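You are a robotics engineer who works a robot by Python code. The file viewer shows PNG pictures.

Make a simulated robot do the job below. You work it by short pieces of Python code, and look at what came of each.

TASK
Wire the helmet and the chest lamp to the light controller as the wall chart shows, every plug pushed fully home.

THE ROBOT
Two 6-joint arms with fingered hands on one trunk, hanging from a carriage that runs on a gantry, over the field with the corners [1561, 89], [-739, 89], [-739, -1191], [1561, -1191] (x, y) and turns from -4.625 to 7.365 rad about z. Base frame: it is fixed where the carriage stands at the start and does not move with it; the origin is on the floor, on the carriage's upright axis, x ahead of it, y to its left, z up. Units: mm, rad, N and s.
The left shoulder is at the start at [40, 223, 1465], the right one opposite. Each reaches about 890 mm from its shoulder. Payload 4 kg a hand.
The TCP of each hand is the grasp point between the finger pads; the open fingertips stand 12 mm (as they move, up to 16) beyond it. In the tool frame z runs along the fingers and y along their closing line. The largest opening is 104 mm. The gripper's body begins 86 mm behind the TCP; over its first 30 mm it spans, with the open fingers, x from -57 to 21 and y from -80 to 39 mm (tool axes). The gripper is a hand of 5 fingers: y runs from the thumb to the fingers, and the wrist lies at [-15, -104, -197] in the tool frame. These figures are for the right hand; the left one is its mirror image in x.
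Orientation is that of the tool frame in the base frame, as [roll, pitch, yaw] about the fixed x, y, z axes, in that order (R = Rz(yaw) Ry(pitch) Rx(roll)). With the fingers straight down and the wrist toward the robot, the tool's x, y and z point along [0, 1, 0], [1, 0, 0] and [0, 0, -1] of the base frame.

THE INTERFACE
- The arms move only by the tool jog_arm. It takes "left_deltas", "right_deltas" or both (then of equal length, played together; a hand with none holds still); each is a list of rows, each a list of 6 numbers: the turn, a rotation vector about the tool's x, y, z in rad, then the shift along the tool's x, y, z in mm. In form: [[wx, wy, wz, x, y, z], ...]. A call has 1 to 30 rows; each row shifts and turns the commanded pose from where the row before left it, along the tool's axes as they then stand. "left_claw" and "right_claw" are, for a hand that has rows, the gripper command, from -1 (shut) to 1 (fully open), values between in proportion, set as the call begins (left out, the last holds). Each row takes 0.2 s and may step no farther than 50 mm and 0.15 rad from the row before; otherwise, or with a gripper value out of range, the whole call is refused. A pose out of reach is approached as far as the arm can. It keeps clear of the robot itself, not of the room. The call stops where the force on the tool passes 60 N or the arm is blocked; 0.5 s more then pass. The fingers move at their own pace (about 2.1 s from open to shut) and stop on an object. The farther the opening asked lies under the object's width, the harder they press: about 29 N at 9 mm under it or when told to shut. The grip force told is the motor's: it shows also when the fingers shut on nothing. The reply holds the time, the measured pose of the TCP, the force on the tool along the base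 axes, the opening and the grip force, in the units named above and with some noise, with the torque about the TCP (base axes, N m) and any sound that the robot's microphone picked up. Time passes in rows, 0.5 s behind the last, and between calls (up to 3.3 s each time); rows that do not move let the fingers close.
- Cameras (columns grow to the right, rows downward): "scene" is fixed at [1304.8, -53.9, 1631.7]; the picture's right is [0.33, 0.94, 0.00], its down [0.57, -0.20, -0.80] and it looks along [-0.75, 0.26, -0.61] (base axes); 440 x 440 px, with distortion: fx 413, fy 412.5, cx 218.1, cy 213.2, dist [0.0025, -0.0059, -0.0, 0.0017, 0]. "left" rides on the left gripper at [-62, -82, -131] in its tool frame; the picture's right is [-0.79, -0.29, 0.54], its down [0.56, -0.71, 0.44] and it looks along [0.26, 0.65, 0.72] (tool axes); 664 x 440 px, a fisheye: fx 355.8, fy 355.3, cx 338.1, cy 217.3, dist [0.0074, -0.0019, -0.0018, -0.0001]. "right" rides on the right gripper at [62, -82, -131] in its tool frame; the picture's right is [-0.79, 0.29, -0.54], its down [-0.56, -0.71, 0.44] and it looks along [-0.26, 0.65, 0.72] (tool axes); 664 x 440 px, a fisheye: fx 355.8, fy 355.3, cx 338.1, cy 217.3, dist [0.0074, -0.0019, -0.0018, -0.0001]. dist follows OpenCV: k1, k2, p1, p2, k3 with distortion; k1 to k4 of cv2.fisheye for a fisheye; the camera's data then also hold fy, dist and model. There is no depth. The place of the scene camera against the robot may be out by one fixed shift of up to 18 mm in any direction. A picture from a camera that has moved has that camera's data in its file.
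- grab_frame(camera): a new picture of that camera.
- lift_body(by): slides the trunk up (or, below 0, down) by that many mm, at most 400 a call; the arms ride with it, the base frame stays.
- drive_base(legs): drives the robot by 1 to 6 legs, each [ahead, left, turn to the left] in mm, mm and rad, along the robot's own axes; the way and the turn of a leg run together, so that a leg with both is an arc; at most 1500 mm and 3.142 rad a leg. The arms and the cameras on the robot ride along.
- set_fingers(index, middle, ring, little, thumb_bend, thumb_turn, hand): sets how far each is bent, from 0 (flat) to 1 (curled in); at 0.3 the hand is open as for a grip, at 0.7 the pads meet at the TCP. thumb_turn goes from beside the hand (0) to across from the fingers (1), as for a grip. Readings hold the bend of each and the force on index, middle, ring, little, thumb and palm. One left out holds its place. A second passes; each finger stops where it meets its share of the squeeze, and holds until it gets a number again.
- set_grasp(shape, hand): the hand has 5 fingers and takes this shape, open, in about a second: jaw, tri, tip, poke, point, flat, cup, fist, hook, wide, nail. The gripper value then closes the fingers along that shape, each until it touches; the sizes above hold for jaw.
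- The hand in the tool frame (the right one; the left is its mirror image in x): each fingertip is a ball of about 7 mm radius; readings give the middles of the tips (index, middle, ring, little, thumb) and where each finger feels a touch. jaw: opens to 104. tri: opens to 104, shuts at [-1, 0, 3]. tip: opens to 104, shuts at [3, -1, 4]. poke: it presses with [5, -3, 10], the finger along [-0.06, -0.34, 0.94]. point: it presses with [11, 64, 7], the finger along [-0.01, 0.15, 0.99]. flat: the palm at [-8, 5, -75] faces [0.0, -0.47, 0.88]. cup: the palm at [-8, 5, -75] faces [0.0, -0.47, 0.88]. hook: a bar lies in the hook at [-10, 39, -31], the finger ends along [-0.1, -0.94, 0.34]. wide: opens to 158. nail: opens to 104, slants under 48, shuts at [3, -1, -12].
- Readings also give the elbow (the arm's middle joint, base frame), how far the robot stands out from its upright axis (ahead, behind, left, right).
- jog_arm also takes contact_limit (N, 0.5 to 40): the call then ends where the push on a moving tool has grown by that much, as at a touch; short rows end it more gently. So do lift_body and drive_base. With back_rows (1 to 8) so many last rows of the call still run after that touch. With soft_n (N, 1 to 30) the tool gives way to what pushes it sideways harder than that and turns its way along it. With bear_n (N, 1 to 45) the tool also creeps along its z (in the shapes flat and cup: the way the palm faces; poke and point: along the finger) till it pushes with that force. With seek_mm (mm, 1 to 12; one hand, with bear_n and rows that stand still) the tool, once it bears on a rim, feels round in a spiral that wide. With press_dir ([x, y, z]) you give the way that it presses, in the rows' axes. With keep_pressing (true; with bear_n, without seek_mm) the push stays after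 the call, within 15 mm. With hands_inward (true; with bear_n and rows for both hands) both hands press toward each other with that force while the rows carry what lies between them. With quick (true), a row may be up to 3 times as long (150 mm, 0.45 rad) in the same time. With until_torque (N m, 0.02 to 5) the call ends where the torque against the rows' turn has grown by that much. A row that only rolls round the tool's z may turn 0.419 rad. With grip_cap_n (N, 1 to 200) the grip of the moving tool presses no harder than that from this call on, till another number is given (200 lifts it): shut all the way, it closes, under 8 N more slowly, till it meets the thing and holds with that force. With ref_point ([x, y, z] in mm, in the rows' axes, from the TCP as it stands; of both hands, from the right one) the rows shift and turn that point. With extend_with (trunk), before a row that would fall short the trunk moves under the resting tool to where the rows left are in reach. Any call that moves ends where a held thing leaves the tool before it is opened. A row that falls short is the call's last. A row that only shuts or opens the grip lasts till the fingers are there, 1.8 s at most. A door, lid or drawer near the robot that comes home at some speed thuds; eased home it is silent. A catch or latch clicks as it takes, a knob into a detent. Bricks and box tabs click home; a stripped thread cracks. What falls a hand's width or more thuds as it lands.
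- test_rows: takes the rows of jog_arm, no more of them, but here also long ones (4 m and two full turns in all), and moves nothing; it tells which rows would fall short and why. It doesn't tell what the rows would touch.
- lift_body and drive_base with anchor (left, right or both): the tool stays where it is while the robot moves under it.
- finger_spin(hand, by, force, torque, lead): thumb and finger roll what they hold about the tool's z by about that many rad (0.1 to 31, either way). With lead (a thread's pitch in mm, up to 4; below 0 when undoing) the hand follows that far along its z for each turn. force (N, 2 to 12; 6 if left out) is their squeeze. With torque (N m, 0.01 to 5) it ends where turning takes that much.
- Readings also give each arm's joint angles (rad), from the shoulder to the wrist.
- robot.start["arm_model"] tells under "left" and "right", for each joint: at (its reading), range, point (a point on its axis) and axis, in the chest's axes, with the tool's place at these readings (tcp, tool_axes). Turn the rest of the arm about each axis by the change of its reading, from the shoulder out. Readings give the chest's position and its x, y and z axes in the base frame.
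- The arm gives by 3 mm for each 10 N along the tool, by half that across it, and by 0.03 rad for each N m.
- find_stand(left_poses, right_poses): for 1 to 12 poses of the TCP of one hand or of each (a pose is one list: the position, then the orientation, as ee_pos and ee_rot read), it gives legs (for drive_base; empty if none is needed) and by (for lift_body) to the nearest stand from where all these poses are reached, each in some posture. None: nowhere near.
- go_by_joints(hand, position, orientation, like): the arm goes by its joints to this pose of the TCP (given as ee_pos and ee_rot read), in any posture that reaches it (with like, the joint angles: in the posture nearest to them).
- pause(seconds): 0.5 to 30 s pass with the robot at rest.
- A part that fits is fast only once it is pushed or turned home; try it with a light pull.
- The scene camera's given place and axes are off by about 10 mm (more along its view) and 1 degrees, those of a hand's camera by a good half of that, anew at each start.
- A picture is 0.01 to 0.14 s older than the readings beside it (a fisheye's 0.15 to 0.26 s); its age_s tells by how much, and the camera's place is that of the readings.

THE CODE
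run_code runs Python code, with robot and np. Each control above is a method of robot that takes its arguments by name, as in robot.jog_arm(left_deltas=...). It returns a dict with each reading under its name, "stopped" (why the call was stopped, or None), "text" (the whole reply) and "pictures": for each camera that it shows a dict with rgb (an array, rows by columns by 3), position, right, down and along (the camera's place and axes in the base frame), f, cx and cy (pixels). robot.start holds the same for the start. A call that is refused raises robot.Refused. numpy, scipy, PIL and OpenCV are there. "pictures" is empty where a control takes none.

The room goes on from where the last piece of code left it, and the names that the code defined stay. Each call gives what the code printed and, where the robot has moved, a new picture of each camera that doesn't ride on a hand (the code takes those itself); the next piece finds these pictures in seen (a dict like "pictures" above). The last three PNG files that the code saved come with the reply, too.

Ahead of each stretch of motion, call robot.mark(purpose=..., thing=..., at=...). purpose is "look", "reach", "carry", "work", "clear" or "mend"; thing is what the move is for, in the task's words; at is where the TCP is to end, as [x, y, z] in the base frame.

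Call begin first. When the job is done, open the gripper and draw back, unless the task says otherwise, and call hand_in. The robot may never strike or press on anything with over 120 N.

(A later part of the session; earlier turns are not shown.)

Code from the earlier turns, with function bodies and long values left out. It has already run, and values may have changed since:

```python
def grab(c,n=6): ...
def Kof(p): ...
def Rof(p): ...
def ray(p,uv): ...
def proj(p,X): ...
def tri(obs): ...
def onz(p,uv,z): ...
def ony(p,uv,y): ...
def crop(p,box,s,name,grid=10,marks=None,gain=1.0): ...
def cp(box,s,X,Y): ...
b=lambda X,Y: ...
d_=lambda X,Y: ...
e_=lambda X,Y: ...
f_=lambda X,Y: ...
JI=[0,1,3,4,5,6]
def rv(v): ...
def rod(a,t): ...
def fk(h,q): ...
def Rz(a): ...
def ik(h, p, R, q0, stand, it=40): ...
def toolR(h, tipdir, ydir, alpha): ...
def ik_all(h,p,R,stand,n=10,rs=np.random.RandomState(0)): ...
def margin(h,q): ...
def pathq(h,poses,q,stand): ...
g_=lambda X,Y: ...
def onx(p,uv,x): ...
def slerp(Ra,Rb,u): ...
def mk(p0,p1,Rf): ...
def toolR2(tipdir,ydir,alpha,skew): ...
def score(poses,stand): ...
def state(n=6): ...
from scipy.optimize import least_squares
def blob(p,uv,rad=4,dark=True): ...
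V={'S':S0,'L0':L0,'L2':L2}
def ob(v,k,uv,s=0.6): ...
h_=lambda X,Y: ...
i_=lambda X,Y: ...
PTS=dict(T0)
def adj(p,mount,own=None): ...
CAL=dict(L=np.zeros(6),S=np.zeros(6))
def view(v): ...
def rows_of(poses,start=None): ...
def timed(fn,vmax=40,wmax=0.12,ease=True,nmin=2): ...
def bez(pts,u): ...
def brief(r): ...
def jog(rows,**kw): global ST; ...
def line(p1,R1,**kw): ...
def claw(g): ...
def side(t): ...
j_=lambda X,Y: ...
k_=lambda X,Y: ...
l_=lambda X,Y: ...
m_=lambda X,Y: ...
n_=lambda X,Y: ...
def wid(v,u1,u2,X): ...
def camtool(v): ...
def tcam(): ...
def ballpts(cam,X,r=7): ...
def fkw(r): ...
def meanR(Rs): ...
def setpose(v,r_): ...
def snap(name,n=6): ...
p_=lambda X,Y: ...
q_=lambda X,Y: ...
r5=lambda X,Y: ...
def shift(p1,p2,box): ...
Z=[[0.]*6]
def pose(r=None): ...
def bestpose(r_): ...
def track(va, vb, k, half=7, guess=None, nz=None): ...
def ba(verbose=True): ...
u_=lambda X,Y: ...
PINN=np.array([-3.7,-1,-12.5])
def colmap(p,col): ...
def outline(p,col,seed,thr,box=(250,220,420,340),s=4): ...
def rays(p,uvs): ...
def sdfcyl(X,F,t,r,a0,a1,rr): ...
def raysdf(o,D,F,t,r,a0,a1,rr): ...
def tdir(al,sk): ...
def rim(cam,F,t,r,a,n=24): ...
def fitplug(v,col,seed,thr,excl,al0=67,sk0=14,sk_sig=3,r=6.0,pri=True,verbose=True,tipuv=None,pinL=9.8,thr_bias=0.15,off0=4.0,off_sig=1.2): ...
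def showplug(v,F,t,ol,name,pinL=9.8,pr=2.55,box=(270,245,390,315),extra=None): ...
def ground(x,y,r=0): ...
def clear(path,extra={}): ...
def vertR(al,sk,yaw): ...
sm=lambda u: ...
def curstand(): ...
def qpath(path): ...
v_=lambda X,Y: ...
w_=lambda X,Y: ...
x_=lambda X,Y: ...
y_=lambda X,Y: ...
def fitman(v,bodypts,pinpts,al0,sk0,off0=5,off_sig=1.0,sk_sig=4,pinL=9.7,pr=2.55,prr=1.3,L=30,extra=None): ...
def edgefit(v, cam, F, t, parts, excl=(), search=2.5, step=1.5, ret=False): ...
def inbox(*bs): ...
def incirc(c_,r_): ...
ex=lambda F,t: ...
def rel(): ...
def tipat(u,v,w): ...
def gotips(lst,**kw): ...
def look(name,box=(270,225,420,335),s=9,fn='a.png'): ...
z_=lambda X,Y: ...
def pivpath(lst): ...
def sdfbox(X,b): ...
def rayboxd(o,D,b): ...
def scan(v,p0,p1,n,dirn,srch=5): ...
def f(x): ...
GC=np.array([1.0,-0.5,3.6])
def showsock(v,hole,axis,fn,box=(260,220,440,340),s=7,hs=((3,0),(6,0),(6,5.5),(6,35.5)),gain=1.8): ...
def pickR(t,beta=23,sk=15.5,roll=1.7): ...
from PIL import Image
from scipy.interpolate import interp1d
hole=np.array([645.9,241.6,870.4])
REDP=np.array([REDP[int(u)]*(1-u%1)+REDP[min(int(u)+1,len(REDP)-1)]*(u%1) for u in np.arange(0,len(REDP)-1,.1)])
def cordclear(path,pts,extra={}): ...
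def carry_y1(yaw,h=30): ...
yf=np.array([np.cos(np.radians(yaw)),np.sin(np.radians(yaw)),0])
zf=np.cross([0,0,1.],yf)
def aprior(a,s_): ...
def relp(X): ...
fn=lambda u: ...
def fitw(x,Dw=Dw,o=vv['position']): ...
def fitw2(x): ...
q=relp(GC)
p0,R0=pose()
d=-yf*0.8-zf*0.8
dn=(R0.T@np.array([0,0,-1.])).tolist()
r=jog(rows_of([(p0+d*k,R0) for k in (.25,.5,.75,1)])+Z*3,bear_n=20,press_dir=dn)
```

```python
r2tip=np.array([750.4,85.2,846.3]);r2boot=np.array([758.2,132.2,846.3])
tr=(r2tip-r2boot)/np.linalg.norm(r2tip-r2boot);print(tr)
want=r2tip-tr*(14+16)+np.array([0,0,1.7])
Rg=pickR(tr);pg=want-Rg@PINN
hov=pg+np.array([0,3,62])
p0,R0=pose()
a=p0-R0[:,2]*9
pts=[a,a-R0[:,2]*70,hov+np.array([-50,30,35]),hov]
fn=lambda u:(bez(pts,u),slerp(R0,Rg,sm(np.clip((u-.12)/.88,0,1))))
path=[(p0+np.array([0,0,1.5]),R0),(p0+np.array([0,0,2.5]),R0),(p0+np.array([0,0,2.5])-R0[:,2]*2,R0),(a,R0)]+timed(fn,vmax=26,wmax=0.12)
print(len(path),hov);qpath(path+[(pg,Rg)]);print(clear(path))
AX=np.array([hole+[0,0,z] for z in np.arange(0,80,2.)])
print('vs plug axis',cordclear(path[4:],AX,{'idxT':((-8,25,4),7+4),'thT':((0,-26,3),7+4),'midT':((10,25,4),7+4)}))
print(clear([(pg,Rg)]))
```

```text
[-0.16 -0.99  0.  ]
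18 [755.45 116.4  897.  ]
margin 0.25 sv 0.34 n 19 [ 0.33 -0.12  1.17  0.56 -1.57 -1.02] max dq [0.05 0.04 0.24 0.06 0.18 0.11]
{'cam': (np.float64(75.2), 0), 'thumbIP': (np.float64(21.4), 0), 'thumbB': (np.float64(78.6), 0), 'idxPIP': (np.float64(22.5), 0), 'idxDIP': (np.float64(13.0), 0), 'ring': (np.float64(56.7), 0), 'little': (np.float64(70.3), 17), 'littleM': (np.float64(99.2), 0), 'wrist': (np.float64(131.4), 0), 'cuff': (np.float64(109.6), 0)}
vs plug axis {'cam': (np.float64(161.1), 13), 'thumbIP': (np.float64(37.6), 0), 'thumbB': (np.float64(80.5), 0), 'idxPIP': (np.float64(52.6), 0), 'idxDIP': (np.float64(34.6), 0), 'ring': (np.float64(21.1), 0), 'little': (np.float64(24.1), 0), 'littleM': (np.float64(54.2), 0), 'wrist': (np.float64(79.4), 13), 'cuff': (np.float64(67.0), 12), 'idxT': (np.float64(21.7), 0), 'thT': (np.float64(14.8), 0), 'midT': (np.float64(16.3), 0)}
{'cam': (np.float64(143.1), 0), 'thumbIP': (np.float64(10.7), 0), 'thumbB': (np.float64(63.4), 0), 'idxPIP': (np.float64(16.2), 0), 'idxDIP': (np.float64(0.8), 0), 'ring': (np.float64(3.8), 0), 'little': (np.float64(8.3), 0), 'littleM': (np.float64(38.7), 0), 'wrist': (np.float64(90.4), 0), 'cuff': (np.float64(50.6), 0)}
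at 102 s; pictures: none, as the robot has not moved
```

```python
k=7
robot.mark(purpose='clear',thing='yellow lead controller plug',at=path[k-1][0].round(0).tolist())
r=jog(rows_of(path[:k]),left_claw=claw(36))
snap('y1out',3)
robot.mark(purpose='reach',thing='red lead chest plug',at=pg.round(0).tolist())
r=jog(rows_of(path[k:])+Z*1)
r_=robot.set_grasp(shape='nail',hand='left');ST=r_;brief(r_)
snap('r2hov')
cam=view('r2hov')
crop(V['r2hov'],(290,270,470,400),7,'a.png',gain=1.3,marks=proj(cam,[r2tip,r2boot,r2tip-tr*14,r2tip-tr*44]))
Image.fromarray(np.clip(V['y1out']['rgb']*1.3,0,255).astype(np.uint8)).save('b.png')
S4=adj(grab('scene',8),CAL['S']);crop(S4,(130,190,290,360),6,'c.png',gain=1.3)
```

```text
{'stopped': None, 'time_s': 103.7, 'left_ee_pos': [663.8, 190.1, 910.7], 'left_ee_rot': [-3.129, -0.714, 1.65], 'left_wrist_force': [-0.2, 0.4, 0.9], 'left_wrist_torque': [-0.01, 0.02, 0.05], 'left_finger_gap': 37.3, 'left_finger_force': 0.0, 'left_finger forces': [0.0, 0.0, 0.1, 0.1, 0.0, 0.1], 'left_joint angles': [-0.148, -0.08, 0.0, 1.88, 0.396, -0.93, -1.583], 'chest position': [716.6, -329.5, 1422.9]} tips [-8.2, 25.9, 4.3] [0.4, -25.6, 3.1]
EXTRA ["left joints allow a turn about the tool's z of: [1.047, -0.698]"]
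{'stopped': None, 'time_s': 106.3, 'left_ee_pos': [754.2, 117.5, 894.7], 'left_ee_rot': [-3.056, 0.397, 1.689], 'left_wrist_force': [-0.5, 0.0, 0.0], 'left_wrist_torque': [0.0, 0.01, 0.0], 'left_finger_gap': 37.3, 'left_finger_force': 0.0, 'left_finger forces': [0.0, 0.1, 0.0, 0.1, 0.0, 0.1], 'left_joint angles': [0.304, -0.134, 0.0, 1.401, 0.553, -1.745, -0.904], 'chest position': [716.6, -329.5, 1422.9]} tips [-8.2, 25.9, 4.3] [0.4, -25.6, 3.1]
EXTRA ["left joints allow a turn about the tool's z of: [1.047, -0.175]"]
{'stopped': None, 'time_s': 107.2, 'left_ee_pos': [754.2, 117.6, 894.7], 'left_ee_rot': [-3.057, 0.395, 1.686], 'left_wrist_force': [-0.3, 0.4, 0.0], 'left_wrist_torque': [0.02, 0.0, 0.01], 'left_finger_gap': 96.4, 'left_finger_force': 0.1, 'left_finger forces': [0.0, 0.0, 0.1, 0.0, 0.0, 0.0], 'left_joint angles': [0.302, -0.134, 0.0, 1.403, 0.552, -1.745, -0.906], 'chest position': [716.7, -329.5, 1422.9]} tips [-10.8, 56.8, 2.6] [-0.6, -59.2, 2.0]
at 113 s; pictures: scene, a.png, b.png, c.png
```

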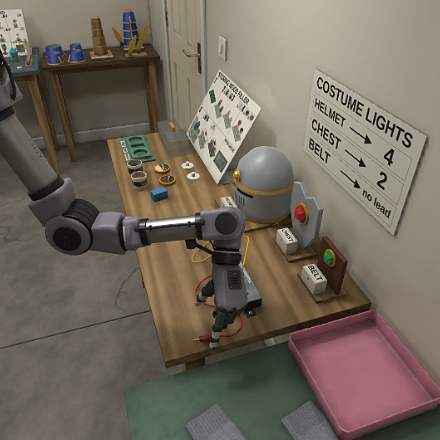

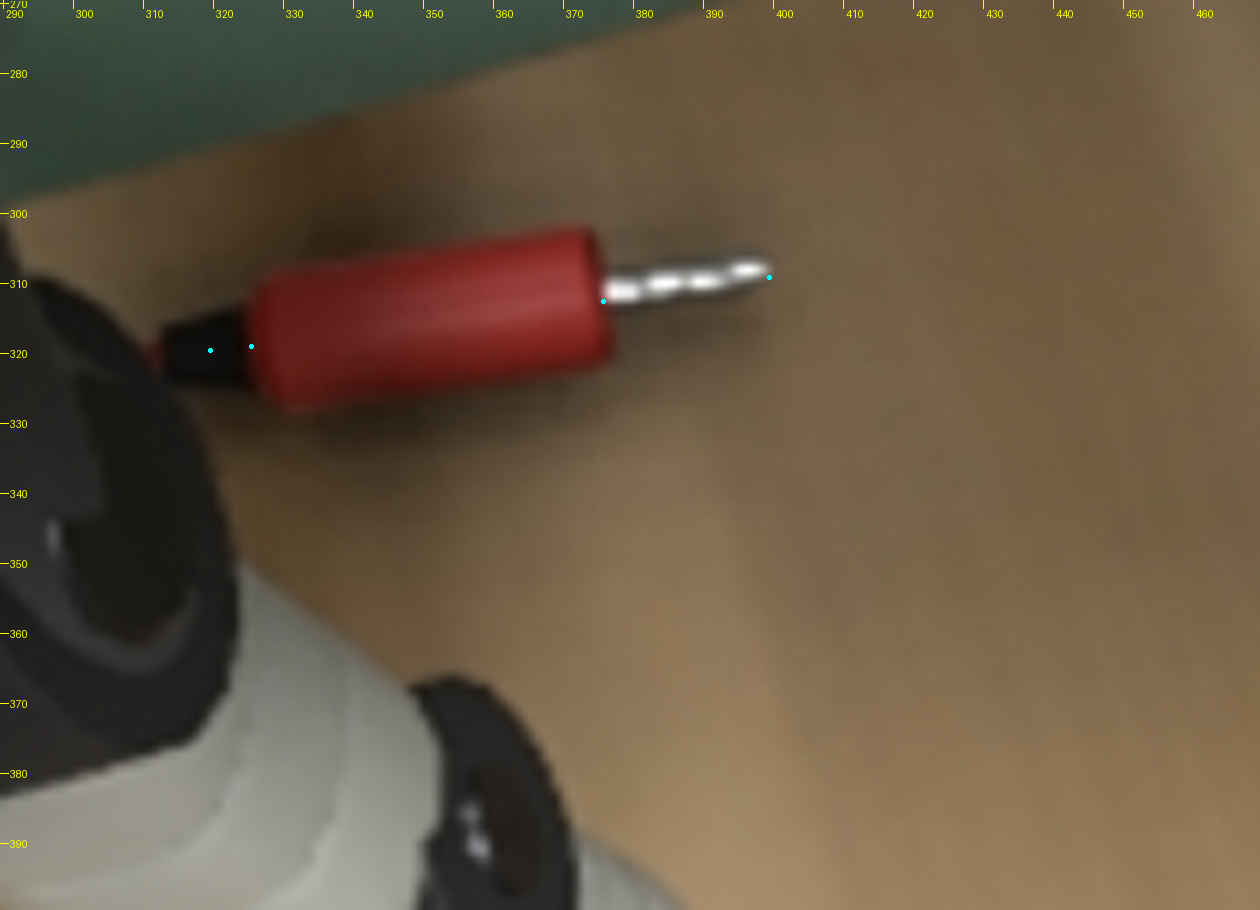

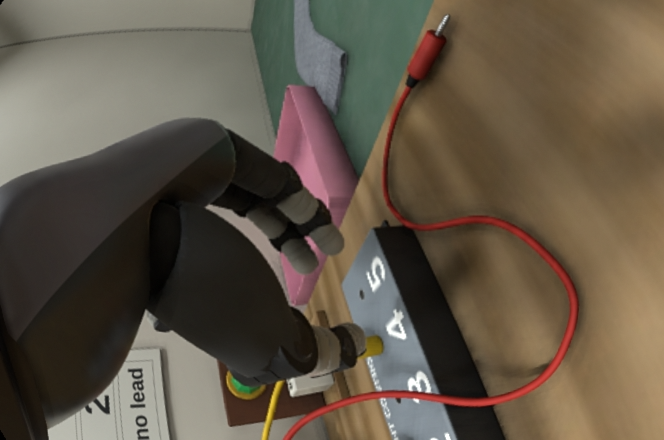

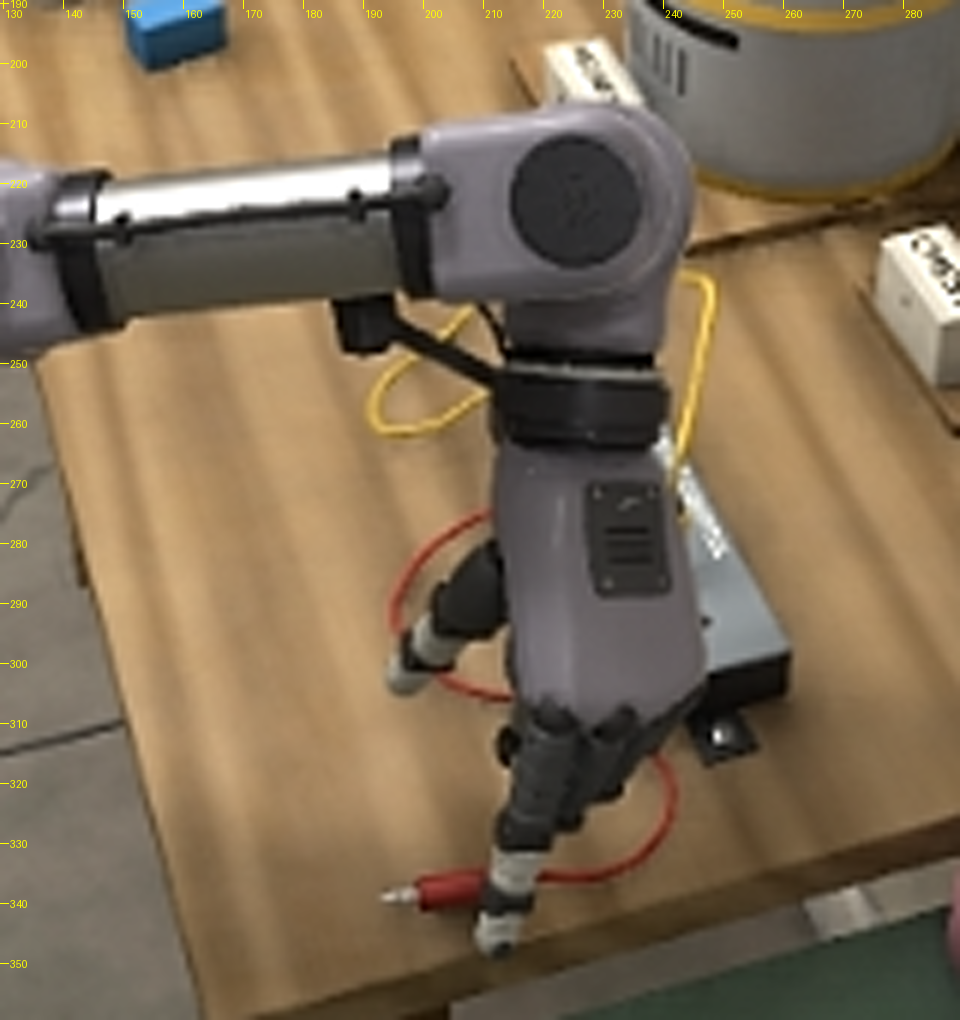

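```python
o_=(290,270);cam=view('r2hov')
bq=[cp(o_,7,*q) for q in [(290,269),(420,249),(560,228),(590,228),(604,265),(614,340),(595,367),(450,390),(305,412),(246,330),(262,378)]]
pq=[cp(o_,7,*q) for q in [(620,268),(700,261),(772,268),(620,311),(700,298)]]
Db=rays(cam,bq);Dp=rays(cam,pq)
def ff(x):
    t=np.array([np.cos(x[2]),np.sin(x[2]),0]);F=np.array([x[0],x[1],846.2])
    return np.r_[raysdf(cam['position'],Db,F,t,6,-30,0,1.1),raysdf(cam['position'],Dp,F,t,1.75,-2,x[3],1.4)]/.3
s=least_squares(ff,[752.7,99,np.arctan2(tr[1],tr[0]),14],x_scale=[1,1,.05,1]);print(s.x,np.degrees(s.x[2]),(s.fun*.3).round(1))
tr=np.array([np.cos(s.x[2]),np.sin(s.x[2]),0]);Fr=np.array([s.x[0],s.x[1],846.2])
print([onz(cam,cp(o_,7,*q),840.2) for q in [(0,207),(300,124),(500,63),(700,3)]])
want=Fr-tr*16.5+np.array([0,0,1.8]);Rg=pickR(tr);pg=want-Rg@PINN;print(want,pg,pg+Rg@np.array([-8,18.6,-12]))
```

```text
[753.35  98.36  -1.71  13.76] -98.13927779323373 [ 0.1  0.2  0.1 -0.2 -0.2 -0.3 -0.   0.1  0.2  0.  -0.6  0.2 -0.3 -0.  -0.1 -0.1]
[array([779.54, 149.4 , 840.2 ]), array([779.47, 120.61, 840.2 ]), array([779.72, 101.65, 840.2 ]), array([779.65,  82.73, 840.2 ])]
[755.68 114.7  848.  ] [755.85 113.3  835.  ] [775.65 112.66 847.71]
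at 113 s; pictures: none, as the robot has not moved
```

```python
p0,R0=pose()
tgt=pg+np.array([0,0,4.])
path=[(p0+(tgt-p0)*u,slerp(R0,Rg,min(1,u*2))) for u in (.03,.08,.15,.25,.37,.5,.64,.77,.88,.96,1)]
r=jog(rows_of(path)+Z*2,left_claw=claw(23))
pn,Rn=pose();ft=np.array(ST['left_fingertips'])
print('idx',pn+Rn@ft[0],'thumb',pn+Rn@ft[4], 'pinch',pn+Rn@PINN,'want',want)
snap('r2down');cam=view('r2down')
crop(V['r2down'],(250,225,410,335),7,'a.png',gain=1.5,marks=np.r_[rim(cam,Fr,tr,6,-.5,10),rim(cam,Fr,tr,6,-29.5,10),proj(cam,Fr+tr*14)])
```

```text
{'stopped': None, 'time_s': 117.4, 'left_ee_pos': [756.5, 112.2, 840.0], 'left_ee_rot': [-3.06, 0.388, 1.707], 'left_wrist_force': [0.2, -0.2, -0.9], 'left_wrist_torque': [-0.01, 0.02, 0.01], 'left_finger_gap': 23.5, 'left_finger_force': 0.0, 'left_finger forces': [0.0, 0.1, 0.1, 0.1, 0.0, 0.0], 'left_joint angles': [0.312, -0.122, 0.0, 1.21, 0.555, -1.571, -0.991], 'chest position': [716.7, -329.4, 1422.9]} tips [-7.5, 18.4, -11.9] [-1.0, -18.6, -12.7]
EXTRA ['left_mean force: [0.05, -0.21, -0.07]', 'right_mean force: [-0.02, -0.22, 0.04]', "left joints allow a turn about the tool's z of: [0.698, -0.349]"]
idx [775.54 112.81 852.36] thumb [738.06 115.2  853.43] pinch [755.84 114.49 852.94] want [755.68 114.7  848.  ]
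at 117 s; pictures: scene, a.png
```

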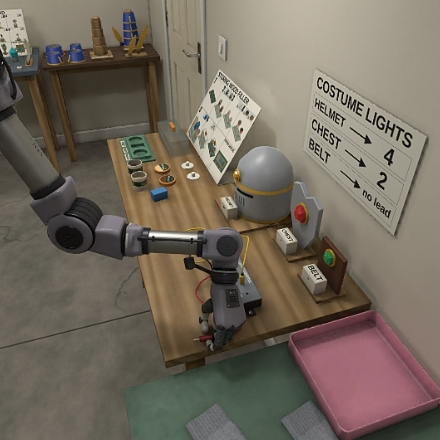

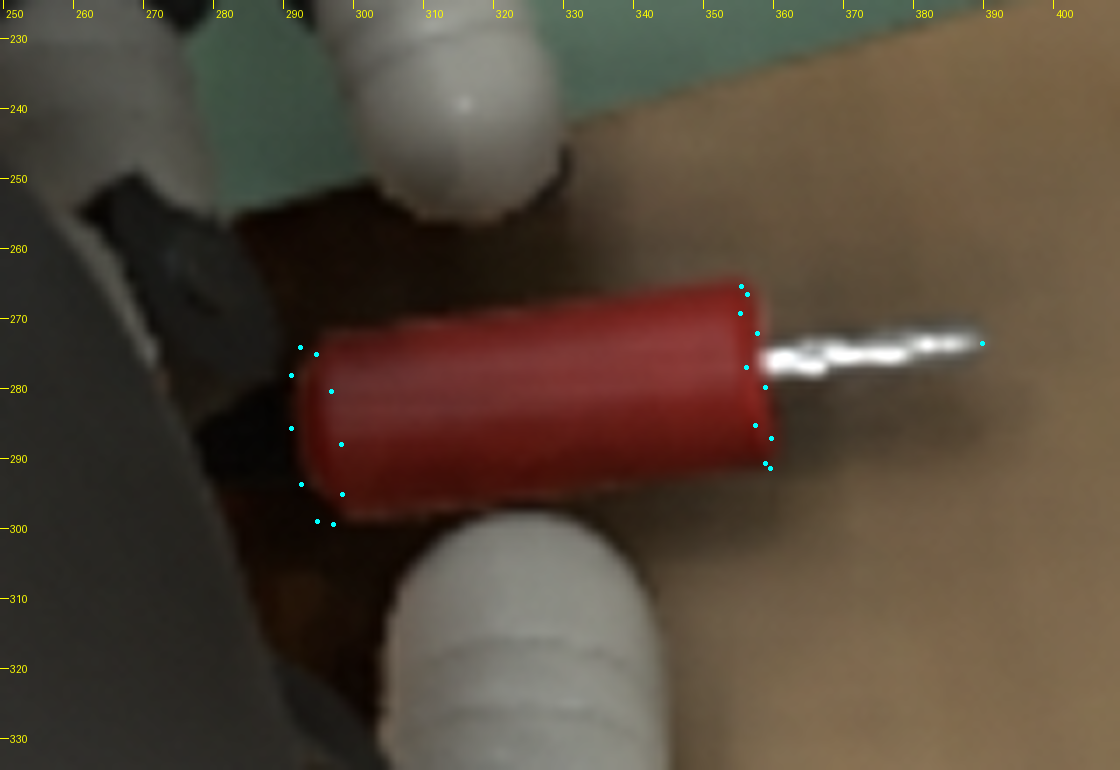

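```python
pn,Rn=pose()
down=(Rn.T@np.array([0,0,-1.])).tolist()
r=jog(Z*4,bear_n=3,press_dir=down)
pn,Rn=pose();ft=np.array(ST['left_fingertips'])
zi,zt=(pn+Rn@ft[0])[2],(pn+Rn@ft[4])[2];print(zi,zt,pn+Rn@PINN)
if max(zi,zt)<849.6:
    r=jog(Z*6,bear_n=3,press_dir=down,left_claw=-1,grip_cap_n=6)
    pn,Rn=pose();ft=np.array(ST['left_fingertips'])
    print('idx',pn+Rn@ft[0],'thumb',pn+Rn@ft[4], 'pinch',pn+Rn@PINN)
snap('r2shut')
crop(V['r2shut'],(250,225,410,335),7,'a.png',gain=1.5)
```

```text
{'stopped': None, 'time_s': 118.6, 'left_ee_pos': [756.6, 113.6, 835.9], 'left_ee_rot': [-3.06, 0.386, 1.707], 'left_wrist_force': [-0.7, 0.2, -0.5], 'left_wrist_torque': [0.03, 0.01, 0.0], 'left_finger_gap': 23.5, 'left_finger_force': 0.0, 'left_finger forces': [0.0, 0.0, 0.0, 0.0, 0.0, 0.0], 'left_joint angles': [0.316, -0.122, 0.0, 1.192, 0.557, -1.559, -0.998], 'chest position': [716.7, -329.5, 1422.9]} tips [-7.5, 18.4, -11.9] [-1.0, -18.6, -12.7]
EXTRA ['left_mean force: [-0.12, -0.2, -0.48]', 'right_mean force: [-0.06, -0.08, -0.02]', "left joints allow a turn about the tool's z of: [0.524, -0.349]"]
848.5383988664177 849.589753336586 [756.37 115.03 849.11]
{'stopped': None, 'time_s': 121.3, 'left_ee_pos': [756.5, 113.2, 835.4], 'left_ee_rot': [-3.06, 0.386, 1.707], 'left_wrist_force': [0.1, -1.2, 3.1], 'left_wrist_torque': [0.04, 0.02, 0.03], 'left_finger_gap': 7.0, 'left_finger_force': 6.0, 'left_finger forces': [5.3, 0.1, 0.0, 0.0, 5.4, 0.0], 'left_joint angles': [0.318, -0.122, 0.0, 1.187, 0.557, -1.555, -1.002], 'chest position': [716.7, -329.4, 1422.9]} tips [-6.9, 8.0, -11.4] [-0.4, -12.9, -13.6]
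EXTRA ['left_mean force: [-0.35, -0.52, 3.28]', 'left_touch: [[-4.9, 3.6, -11.4], -, -, -, [-2.0, -8.6, -11.1]]', 'right_mean force: [-0.15, 0.15, 0.12]', "left joints allow a turn about the tool's z of: [0.524, -0.349]"]
idx [765.77 112.81 848.03] thumb [744.3  117.43 849.17] pinch [756.48 115.23 848.51]
at 121 s; pictures: scene, a.png
```

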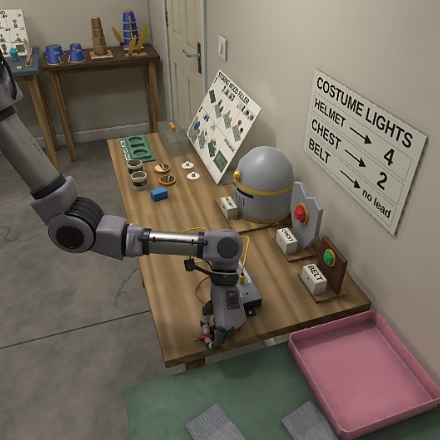

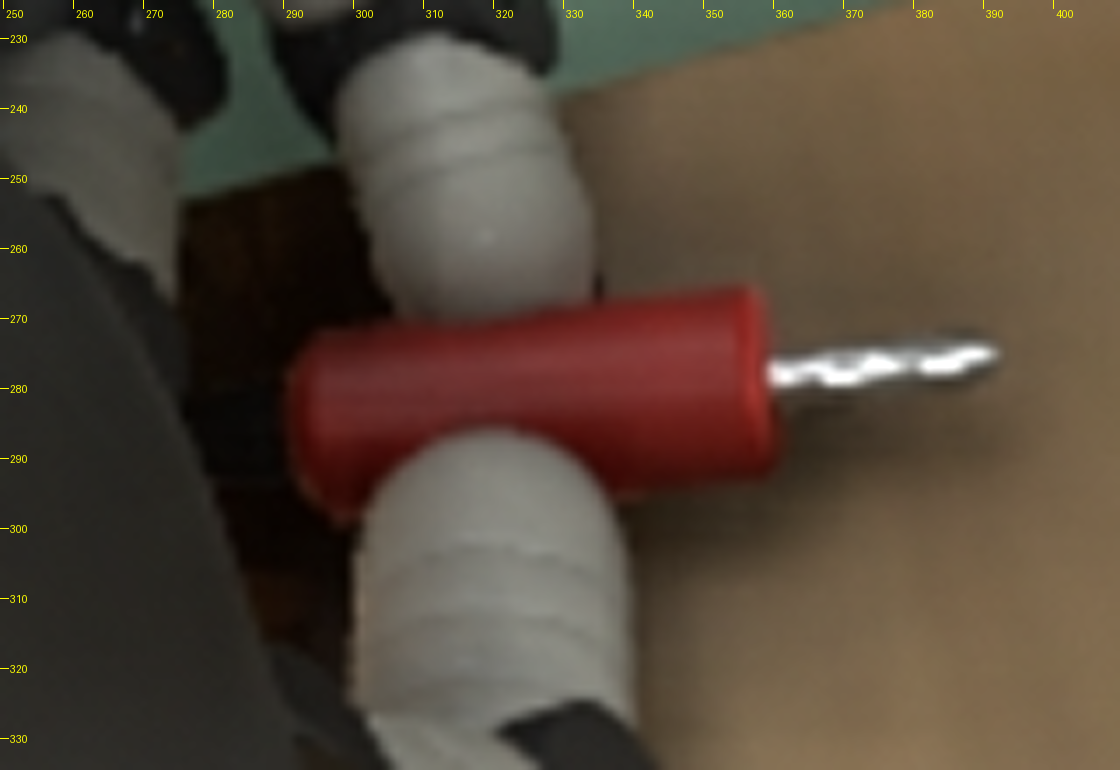

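```python
sc=np.array([(242.3,273),(243,265),(245,255),(246.8,246),(247.6,240),(246,236),(242,235)])
fs=interp1d(np.arange(len(sc)),sc,axis=0,kind='cubic');us=np.linspace(0,len(sc)-1,200)
vh=view('y1out');YEL=[(645.9,241.6,872),(645.9,241.6,908)]
for uv in [(277,385),(273,405),(268,425),(265,439)]:
    c=[tri([(vh,uv),(S4,fs(u))]) for u in us];e=np.array([x[1][0] for x in c]);i=e.argmin();print(uv,c[i][0],round(e[i],1),fs(us[i]));YEL.append(tuple(c[i][0]))
print([ony(S4,q,258) for q in [(246,236),(242,235)]])
S5=adj(grab('scene',8),CAL['S']);crop(S5,(130,190,290,360),6,'c.png',gain=1.3)
Image.fromarray(np.clip(V['r2shut']['rgb']*1.3,0,255).astype(np.uint8)).save('b.png')
```

```text
(277, 385) [634.88 249.29 934.5 ] 0.1 [243.78 260.9 ]
(273, 405) [624.74 255.61 938.58] 0.2 [244.73 256.31]
(268, 425) [614.6  261.83 943.1 ] 0.1 [245.64 251.85]
(265, 439) [607.06 266.42 946.24] 0.0 [246.29 248.56]
[array([620.38, 258.  , 999.89]), array([595.76, 258.  , 983.41])]
at 121 s; pictures: c.png, b.png
```

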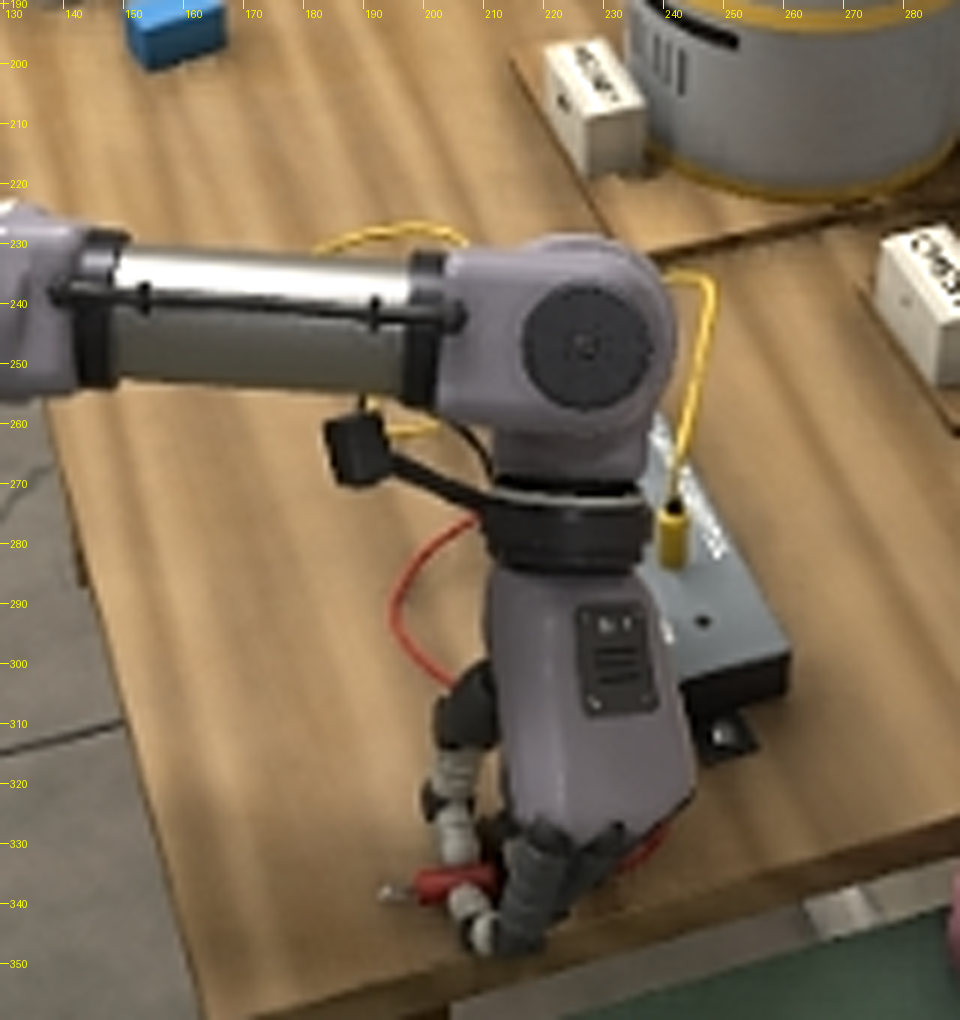

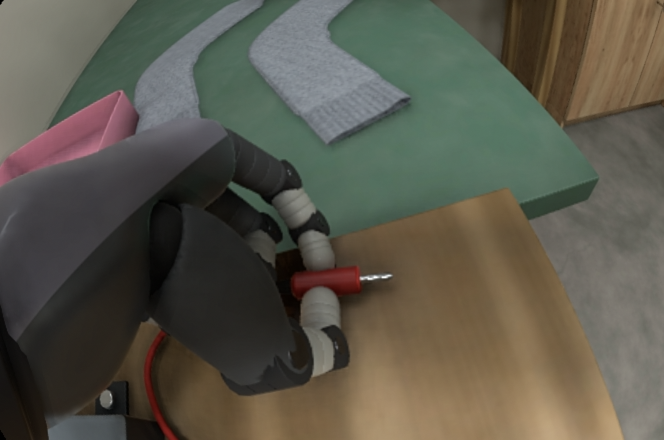

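```python
YEL=np.array(YEL+[(575,280,945),(535,285,925),(500,260,880),(490,220,850)])
def dens(P,n=10): P=np.array(P,float);return np.array([P[int(u)]*(1-u%1)+P[min(int(u)+1,len(P)-1)]*(u%1) for u in np.arange(0,len(P)-1+1e-9,1/n)])
YELP=dens(YEL)
chS=np.array(PTS['chS']);print(chS)
def horR(al,sk,roll=0,yaw=0):
    t=Rz(np.radians(yaw))@np.array([0,1.,0]);return rv(t*np.radians(roll))@toolR2(t,side(t),np.radians(al),np.radians(sk))
p0,R0=pose();P0=p0+R0@PINN
Rl=horR(67,19,0)
ang=np.pi/2-np.arctan2(tr[1],tr[0]);print(np.degrees(ang))
Rl0=Rz(-ang)@Rl
Pl=chS+np.array([0,-44,-1])
ctrl=[P0+[0,0,18],P0+[3,5,130],np.array([830,270,960.]),np.array([720,385,990.]),np.array([545,365,985.]),Pl]
def fn(u):
    k=sm(np.clip((u-.04)/.68,0,1));R=Rz(ang*k)@slerp(R0,Rl0,k);return (bez(ctrl,u)-R@PINN,R)
lift=[(p0+np.array([0,0,z]),R0) for z in (4,11,18)]
path=lift+timed(fn,vmax=28,wmax=0.14)
print(len(path));Q=qpath(path);print(clear(path,{'tip':((-31,-12,-6),3)}));print(cordclear(path,YELP));print(cordclear(path,REDP[:95]))
for i,(p,R) in enumerate(path): print(i,(p+R@PINN).round(0),round(np.degrees(np.arctan2(*(R@tdir(np.radians(80),np.radians(19)))[1::-1]))),Q[i] if i<len(Q) else None)
```

```text
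[535.95 401.44 881.02]
188.1392777932337
35
margin 0.04 sv 0.08 n 35 [ 0.78 -0.02  0.28 -0.68 -1.21  2.64] max dq [0.08 0.05 0.13 0.12 0.09 0.18]
{'cam': (np.float64(147.4), 0), 'thumbIP': (np.float64(15.2), 0), 'thumbB': (np.float64(68.0), 0), 'idxPIP': (np.float64(20.8), 0), 'idxDIP': (np.float64(5.3), 0), 'ring': (np.float64(8.7), 0), 'little': (np.float64(13.3), 0), 'littleM': (np.float64(43.8), 0), 'wrist': (np.float64(95.4), 0), 'cuff': (np.float64(55.5), 0), 'tip': (np.float64(14.4), 0)}
{'cam': (np.float64(125.0), 34), 'thumbIP': (np.float64(74.3), 32), 'thumbB': (np.float64(56.5), 34), 'idxPIP': (np.float64(56.1), 32), 'idxDIP': (np.float64(62.3), 31), 'ring': (np.float64(18.5), 32), 'little': (np.float64(4.6), 32), 'littleM': (np.float64(-6.0), 34), 'wrist': (np.float64(48.0), 0), 'cuff': (np.float64(19.5), 34)}
{'cam': (np.float64(144.9), 0), 'thumbIP': (np.float64(105.7), 32), 'thumbB': (np.float64(88.0), 34), 'idxPIP': (np.float64(84.3), 28), 'idxDIP': (np.float64(91.4), 28), 'ring': (np.float64(54.0), 30), 'little': (np.float64(39.6), 30), 'littleM': (np.float64(36.7), 31), 'wrist': (np.float64(50.7), 0), 'cuff': (np.float64(36.2), 34)}
0 [756. 115. 853.] -102 [ 0.31 -0.12  1.21  0.55 -1.57 -0.99]
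1 [756. 115. 860.] -102 [ 0.31 -0.13  1.24  0.55 -1.59 -0.98]
2 [756. 115. 867.] -102 [ 0.3  -0.13  1.27  0.55 -1.61 -0.97]
3 [757. 117. 879.] -102 [ 0.3  -0.13  1.31  0.55 -1.65 -0.94]
4 [760. 124. 901.] -101 [ 0.31 -0.14  1.37  0.55 -1.69 -0.89]
5 [765. 138. 920.] -93 [ 0.3  -0.13  1.44  0.54 -1.66 -0.76]
6 [767. 151. 930.] -85 [ 0.29 -0.13  1.49  0.52 -1.61 -0.63]
7 [769. 162. 937.] -77 [ 0.27 -0.14  1.53  0.49 -1.55 -0.51]
8 [770. 172. 942.] -69 [ 0.25 -0.15  1.57  0.44 -1.49 -0.39]
9 [771. 182. 947.] -61 [ 0.23 -0.16  1.6   0.37 -1.44 -0.27]
10 [770. 192. 950.] -53 [ 0.22 -0.18  1.62  0.3  -1.38 -0.16]
11 [770. 202. 953.] -45 [ 0.21 -0.2   1.63  0.21 -1.32 -0.03]
12 [769. 211. 956.] -37 [ 0.2  -0.23  1.63  0.11 -1.27  0.09]
13 [767. 220. 959.] -29 [ 0.19 -0.26  1.62  0.01 -1.22  0.23]
14 [765. 229. 961.] -21 [ 0.19 -0.28  1.61 -0.1  -1.17  0.37]
15 [762. 238. 963.] -13 [ 0.19 -0.31  1.58 -0.22 -1.13  0.52]
16 [759. 246. 964.] -5 [ 0.2  -0.33  1.55 -0.34 -1.1   0.69]
17 [755. 255. 966.] 3 [ 0.21 -0.35  1.51 -0.46 -1.09  0.86]
18 [751. 263. 967.] 11 [ 0.23 -0.36  1.46 -0.57 -1.09  1.04]
19 [746. 271. 968.] 19 [ 0.26 -0.36  1.4  -0.67 -1.11  1.22]
20 [741. 280. 969.] 27 [ 0.29 -0.36  1.34 -0.75 -1.14  1.39]
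21 [735. 288. 970.] 35 [ 0.33 -0.36  1.28 -0.82 -1.19  1.56]
22 [728. 296. 971.] 43 [ 0.38 -0.35  1.2  -0.87 -1.25  1.72]
23 [720. 304. 971.] 51 [ 0.43 -0.34  1.12 -0.89 -1.31  1.88]
24 [711. 312. 972.] 59 [ 0.49 -0.32  1.03 -0.9  -1.38  2.03]
25 [700. 321. 972.] 68 [ 0.55 -0.3   0.94 -0.88 -1.44  2.18]
26 [686. 330. 971.] 76 [ 0.62 -0.27  0.83 -0.85 -1.49  2.32]
27 [668. 339. 969.] 84 [ 0.7  -0.24  0.7  -0.8  -1.53  2.46]
28 [643. 350. 965.] 89 [ 0.76 -0.19  0.6  -0.75 -1.54  2.55]
29 [616. 357. 959.] 90 [ 0.75 -0.15  0.6  -0.72 -1.51  2.54]
30 [591. 360. 949.] 90 [ 0.74 -0.1   0.6  -0.7  -1.48  2.52]
31 [567. 362. 934.] 90 [ 0.72 -0.07  0.59 -0.68 -1.43  2.52]
32 [548. 360. 914.] 90 [ 0.71 -0.04  0.53 -0.66 -1.37  2.54]
33 [538. 358. 892.] 90 [ 0.74 -0.02  0.41 -0.67 -1.28  2.59]
34 [536. 357. 880.] 90 [ 0.78 -0.02  0.28 -0.68 -1.21  2.64]
at 121 s; pictures: none, as the robot has not moved
```

```python
q0=Q[-4]
for al,sk,P_,nm in [(67,19,PINN,'nail'),(62,19,PINN,'nail'),(62,0,GC,'tri'),(55,0,GC,'tri'),(48,0,GC,'tri')]:
  for roll in (0,-12,-24,-36):
    R=horR(al,sk,roll)
    ps=[(chS+[0,d,0]-R@P_,R) for d in (-44,-30,-15)]
    mm,ms,Q2=pathq('left',ps,q0,curstand())
    cc=cordclear(ps[1:],YELP)
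    cam_=ps[-1][0]+R@np.array([-67,-95,-146.])
    print(nm,al,roll,round(mm,2),round(ms,2),Q2[-1] if len(Q2)==3 else len(Q2),'cam',cam_.round(0),{k:float(v[0]) for k,v in cc.items() if v[0]<25})
```

```text
nail 67 0 -1 0 1 cam [ 604.  418. 1039.] {'littleM': -2.6}
nail 67 -12 -1 0 2 cam [ 570.  418. 1050.] {'littleM': 0.4}
nail 67 -24 0.42 0.12 [ 0.78  0.1   0.45 -0.16 -1.15  2.35] cam [ 534.  418. 1053.] {'littleM': 4.9}
nail 67 -36 0.53 0.14 [ 0.74  0.17  0.57  0.12 -1.18  2.23] cam [ 498.  418. 1049.] {'littleM': 9.0}
nail 62 0 -1 0 2 cam [ 604.  404. 1041.] {'littleM': -1.3, 'cuff': 18.8}
nail 62 -12 0.34 0.11 [ 0.77  0.04  0.38 -0.48 -1.1   2.57] cam [ 569.  404. 1052.] {'littleM': -1.3, 'cuff': 24.2}
nail 62 -24 0.48 0.18 [ 0.69  0.09  0.61 -0.19 -1.15  2.41] cam [ 533.  404. 1055.] {'littleM': 1.2}
nail 62 -36 0.56 0.21 [ 0.65  0.16  0.71  0.1  -1.17  2.31] cam [ 497.  404. 1051.] {'littleM': 4.2}
tri 62 0 0.37 0.17 [ 0.64 -0.01  0.49 -0.89 -1.1   2.46] cam [ 630.  376. 1045.] {'little': 22.2, 'littleM': 9.7, 'cuff': 14.8}
tri 62 -12 0.42 0.25 [ 0.57  0.03  0.72 -0.61 -1.1   2.3 ] cam [ 594.  376. 1061.] {'little': 24.6, 'littleM': 15.5, 'cuff': 23.3}
tri 62 -24 0.48 0.3 [ 0.52  0.09  0.87 -0.32 -1.1   2.2 ] cam [ 556.  376. 1069.] {'littleM': 19.6}
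tri 62 -36 0.55 0.32 [ 0.49  0.16  0.96 -0.03 -1.09  2.13] cam [ 516.  376. 1069.] {'littleM': 22.2}
tri 55 0 0.37 0.2 [ 0.57 -0.02  0.57 -0.99 -1.04  2.58] cam [ 630.  356. 1043.] {'little': 23.1, 'littleM': 3.1, 'cuff': 1.3}
tri 55 -12 0.41 0.26 [ 0.5   0.02  0.77 -0.7  -1.02  2.43] cam [ 595.  356. 1059.] {'littleM': 7.4, 'cuff': 11.8}
tri 55 -24 0.46 0.31 [ 0.46  0.07  0.92 -0.41 -1.01  2.33] cam [ 557.  356. 1067.] {'littleM': 10.1, 'cuff': 23.1}
tri 55 -36 0.53 0.35 [ 0.42  0.13  1.01 -0.12 -1.    2.26] cam [ 517.  356. 1067.] {'littleM': 12.0}
tri 48 0 0.27 0.2 [ 0.51 -0.01  0.59 -1.1  -0.98  2.74] cam [ 630.  337. 1038.] {'littleM': -3.3, 'wrist': 23.9, 'cuff': -11.0}
tri 48 -12 0.4 0.25 [ 0.45  0.01  0.79 -0.82 -0.94  2.6 ] cam [ 596.  337. 1054.] {'littleM': -0.4, 'cuff': -0.4}
tri 48 -24 0.44 0.3 [ 0.41  0.06  0.93 -0.53 -0.92  2.49] cam [ 559.  337. 1063.] {'littleM': 1.7, 'cuff': 10.8}
tri 48 -36 0.5 0.34 [ 0.37  0.11  1.03 -0.24 -0.91  2.41] cam [ 520.  337. 1063.] {'littleM': 3.3, 'cuff': 22.1}
at 121 s; pictures: none, as the robot has not moved
```

```python
Rl=horR(65,19,-26);Rl0=Rz(-ang)@Rl
Pl=chS+np.array([0,-44,-1])
ctrl=[P0+[0,0,18],P0+[3,5,120],np.array([830,270,950.]),np.array([720,385,980.]),np.array([545,365,980.]),Pl]
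def fnc(u):
    k=sm(np.clip((u-.04)/.68,0,1));k2=sm(np.clip((u-.3)/.6,0,1));R=Rz(ang*k)@slerp(R0,Rl0,k2);return (bez(ctrl,u)-R@PINN,R)
U1=0.62
path1=lift+timed(lambda u:fnc(u*U1),vmax=28,wmax=0.14)
path2=timed(lambda u:fnc(U1+u*(1-U1)),vmax=26,wmax=0.12)
print(len(path1),len(path2));Q=qpath(path1+path2);print(clear(path1+path2,{'tip':((-31,-12,-6),3)}));print(cordclear(path1+path2,YELP))
print((path1[-1][0]).round(0),max(np.linalg.norm(r_[:3]) for r_ in rows_of(path1)))
print(robot.test_rows(left_deltas=rows_of(path1))['text'][:300])
```

```text
29 9
margin 0.06 sv 0.27 n 38 [ 0.57  0.1   0.83 -0.11 -1.29  2.36] max dq [0.04 0.06 0.06 0.11 0.07 0.17]
{'cam': (np.float64(147.4), 0), 'thumbIP': (np.float64(15.2), 0), 'thumbB': (np.float64(68.0), 0), 'idxPIP': (np.float64(20.8), 0), 'idxDIP': (np.float64(5.3), 0), 'ring': (np.float64(8.7), 0), 'little': (np.float64(13.3), 0), 'littleM': (np.float64(43.8), 0), 'wrist': (np.float64(95.4), 0), 'cuff': (np.float64(55.5), 0), 'tip': (np.float64(14.4), 0)}
{'cam': (np.float64(135.6), 37), 'thumbIP': (np.float64(69.5), 36), 'thumbB': (np.float64(57.2), 37), 'idxPIP': (np.float64(51.4), 31), 'idxDIP': (np.float64(62.3), 34), 'ring': (np.float64(21.1), 34), 'little': (np.float64(5.8), 34), 'littleM': (np.float64(-4.7), 37), 'wrist': (np.float64(48.0), 0), 'cuff': (np.float64(34.9), 37)}
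[683. 334. 950.] 0.13437559807087607
left hand would fall short: row 13, 14, 15, 16, 17, 18, 19, 20, 21, 22, 23, 24, 25, 26, 27, 28, 29 (row 13: the arm would meet the robot's body; short by 7.0 mm and 0.087 rad; another posture of the arm reaches the last pose; with extend_with the robot looks for a place from which the rows are in re
at 121 s; pictures: scene
```

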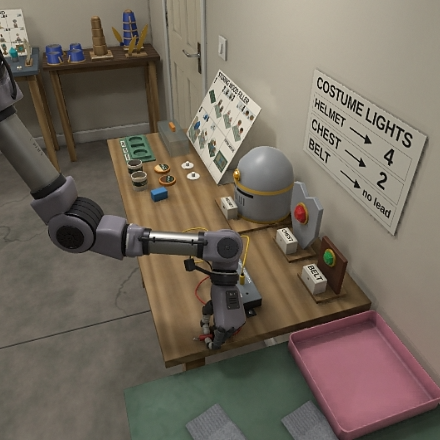

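```python
def mk(c2,c3,u0,u1,u2,u3,c1=(3,25,120)):
    ctrl=[P0+[0,0,18],P0+np.array(c1),np.array(c2,float),np.array(c3,float),np.array([545,368,975.]),Pl]
    def f(u):
        k=sm(np.clip((u-u0)/(u1-u0),0,1));k2=sm(np.clip((u-u2)/(u3-u2),0,1));R=Rz(ang*k)@slerp(R0,Rl0,k2);return (bez(ctrl,u)-R@PINN,R)
    return f
qs=np.array(ST['left_joint angles'])[JI]
def ev(f):
    ps=[f(u) for u in np.linspace(0,1,36)]
    mm,ms,Q=pathq('left',ps,qs,curstand())
    if len(Q)<len(ps): return None
    Q=np.array(Q);cc=cordclear(ps[:27],YELP);pp_=np.array([p+R@PINN for p,R in ps])
    i=np.argmin(abs(pp_[:,1]-242))
    return round(Q[:,1].min(),3),round(mm,2),round(ms,2),min(v[0] for v in cc.values()),pp_[i].round(0),pp_[:,1].max().round(0),np.abs(Q[:,4]).max().round(2)
for c2,c3,u0,u1,u2,u3 in [((760,330,950),(700,400,980),.1,.8,.3,.6),((740,340,950),(690,400,980),.1,.8,.3,.6),((740,360,950),(690,400,980),.15,.8,.3,.6),((720,340,950),(690,400,980),.1,.8,.3,.6),((720,360,950),(680,400,980),.1,.85,.35,.65),((730,380,960),(700,390,980),.18,.85,.35,.65),((700,340,960),(690,390,980),.05,.75,.25,.55),((740,400,960),(700,380,980),.2,.8,.4,.65)]:
    print(c2,c3,u0,u1,u2,u3,ev(mk(c2,c3,u0,u1,u2,u3)))
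```

```text
(760, 330, 950) (700, 400, 980) 0.1 0.8 0.3 0.6 (np.float64(-0.129), np.float64(0.27), np.float64(0.27), np.float64(23.3), array([743., 243., 949.]), np.float64(368.0), np.float64(1.7))
(740, 340, 950) (690, 400, 980) 0.1 0.8 0.3 0.6 (np.float64(-0.129), np.float64(0.27), np.float64(0.27), np.float64(22.4), array([735., 246., 949.]), np.float64(368.0), np.float64(1.7))
(740, 360, 950) (690, 400, 980) 0.15 0.8 0.3 0.6 (np.float64(-0.129), np.float64(0.27), np.float64(0.27), np.float64(24.0), array([739., 238., 945.]), np.float64(370.0), np.float64(1.71))
(720, 340, 950) (690, 400, 980) 0.1 0.8 0.3 0.6 (np.float64(-0.129), np.float64(0.27), np.float64(0.27), np.float64(21.8), array([728., 246., 949.]), np.float64(368.0), np.float64(1.7))
(720, 360, 950) (680, 400, 980) 0.1 0.85 0.35 0.65 (np.float64(-0.129), np.float64(0.27), np.float64(0.27), np.float64(21.1), array([732., 238., 945.]), np.float64(370.0), np.float64(1.7))
(730, 380, 960) (700, 390, 980) 0.18 0.85 0.35 0.65 (np.float64(-0.129), np.float64(0.27), np.float64(0.27), np.float64(22.7), array([738., 242., 948.]), np.float64(369.0), np.float64(1.71))
(700, 340, 960) (690, 390, 980) 0.05 0.75 0.25 0.55 (np.float64(-0.129), np.float64(0.27), np.float64(0.27), np.float64(20.2), array([722., 245., 952.]), np.float64(366.0), np.float64(1.68))
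(740, 400, 960) (700, 380, 980) 0.2 0.8 0.4 0.65 (np.float64(-0.129), np.float64(0.27), np.float64(0.27), np.float64(23.6), array([741., 247., 948.]), np.float64(368.0), np.float64(1.7))
at 121 s; pictures: none, as the robot has not moved
```

```python
fnc=mk((755,330,950),(700,400,980),.1,.78,.3,.6)
U1=0.66
path1=lift+timed(lambda u:fnc(u*U1),vmax=28,wmax=0.143)
path2=timed(lambda u:fnc(U1+u*(1-U1)),vmax=26,wmax=0.12)
print(len(path1),len(path2),path1[-1][0].round(0),max(np.linalg.norm(r_[:3]) for r_ in rows_of(path1)))
print(clear(path1[3:]+path2,{'tip':((-31,-12,-6),3)}))
tx=robot.test_rows(left_deltas=rows_of(path1+[path2[-1]]))['text'];print(tx[:300])
if tx.startswith('every') and len(path1)<=29:
    robot.mark(purpose='carry',thing='red lead chest plug to the chest lamp socket',at=path2[-1][0].round(0).tolist())
    r=jog(rows_of(path1)+Z*1)
    snap('r2w')
    Image.fromarray(np.clip(V['r2w']['rgb']*1.2,0,255).astype(np.uint8)).save('b.png')
    S6=adj(grab('scene',8),CAL['S']);crop(S6,(150,190,330,360),6,'c.png',gain=1.3)
```

```text
29 8 [648. 360. 948.] 0.1416452036904898
{'cam': (np.float64(173.2), 0), 'thumbIP': (np.float64(41.0), 0), 'thumbB': (np.float64(93.8), 0), 'idxPIP': (np.float64(27.1), 33), 'idxDIP': (np.float64(19.4), 33), 'ring': (np.float64(29.9), 33), 'little': (np.float64(36.3), 33), 'littleM': (np.float64(62.9), 33), 'wrist': (np.float64(121.2), 0), 'cuff': (np.float64(81.3), 0), 'tip': (np.float64(40.2), 0)}
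every row is in reach
left fingertips at the last pose, as now bent (base frame): [[527.0, 357.0, 872.0], [525.0, 327.0, 912.0], [532.0, 309.0, 916.0], [540.0, 295.0, 918.0], [546.0, 358.0, 883.0]]
{'stopped': None, 'time_s': 127.5, 'left_ee_pos': [647.5, 357.8, 944.4], 'left_ee_rot': [-2.556, 0.214, -1.336], 'left_wrist_force': [-0.1, -0.4, 0.1], 'left_wrist_torque': [-0.01, 0.02, 0.02], 'left_finger_gap': 5.7, 'left_finger_force': 6.2, 'left_finger forces': [4.8, 0.0, 0.1, 0.0, 4.7, 0.0], 'left_joint angles': [0.611, -0.049, 0.0, 1.023, -0.202, -1.484, 2.14], 'chest position': [716.7, -329.4, 1422.9]} tips [-7.0, 7.5, -12.3] [-0.2, -12.7, -13.1]
EXTRA ['left_touch: [[-4.4, 2.7, -10.2], -, -, -, [-2.2, -8.1, -10.0]]', "left joints allow a turn about the tool's z of: [3.316, -0.873]"]
at 128 s; pictures: scene, b.png, c.png
```

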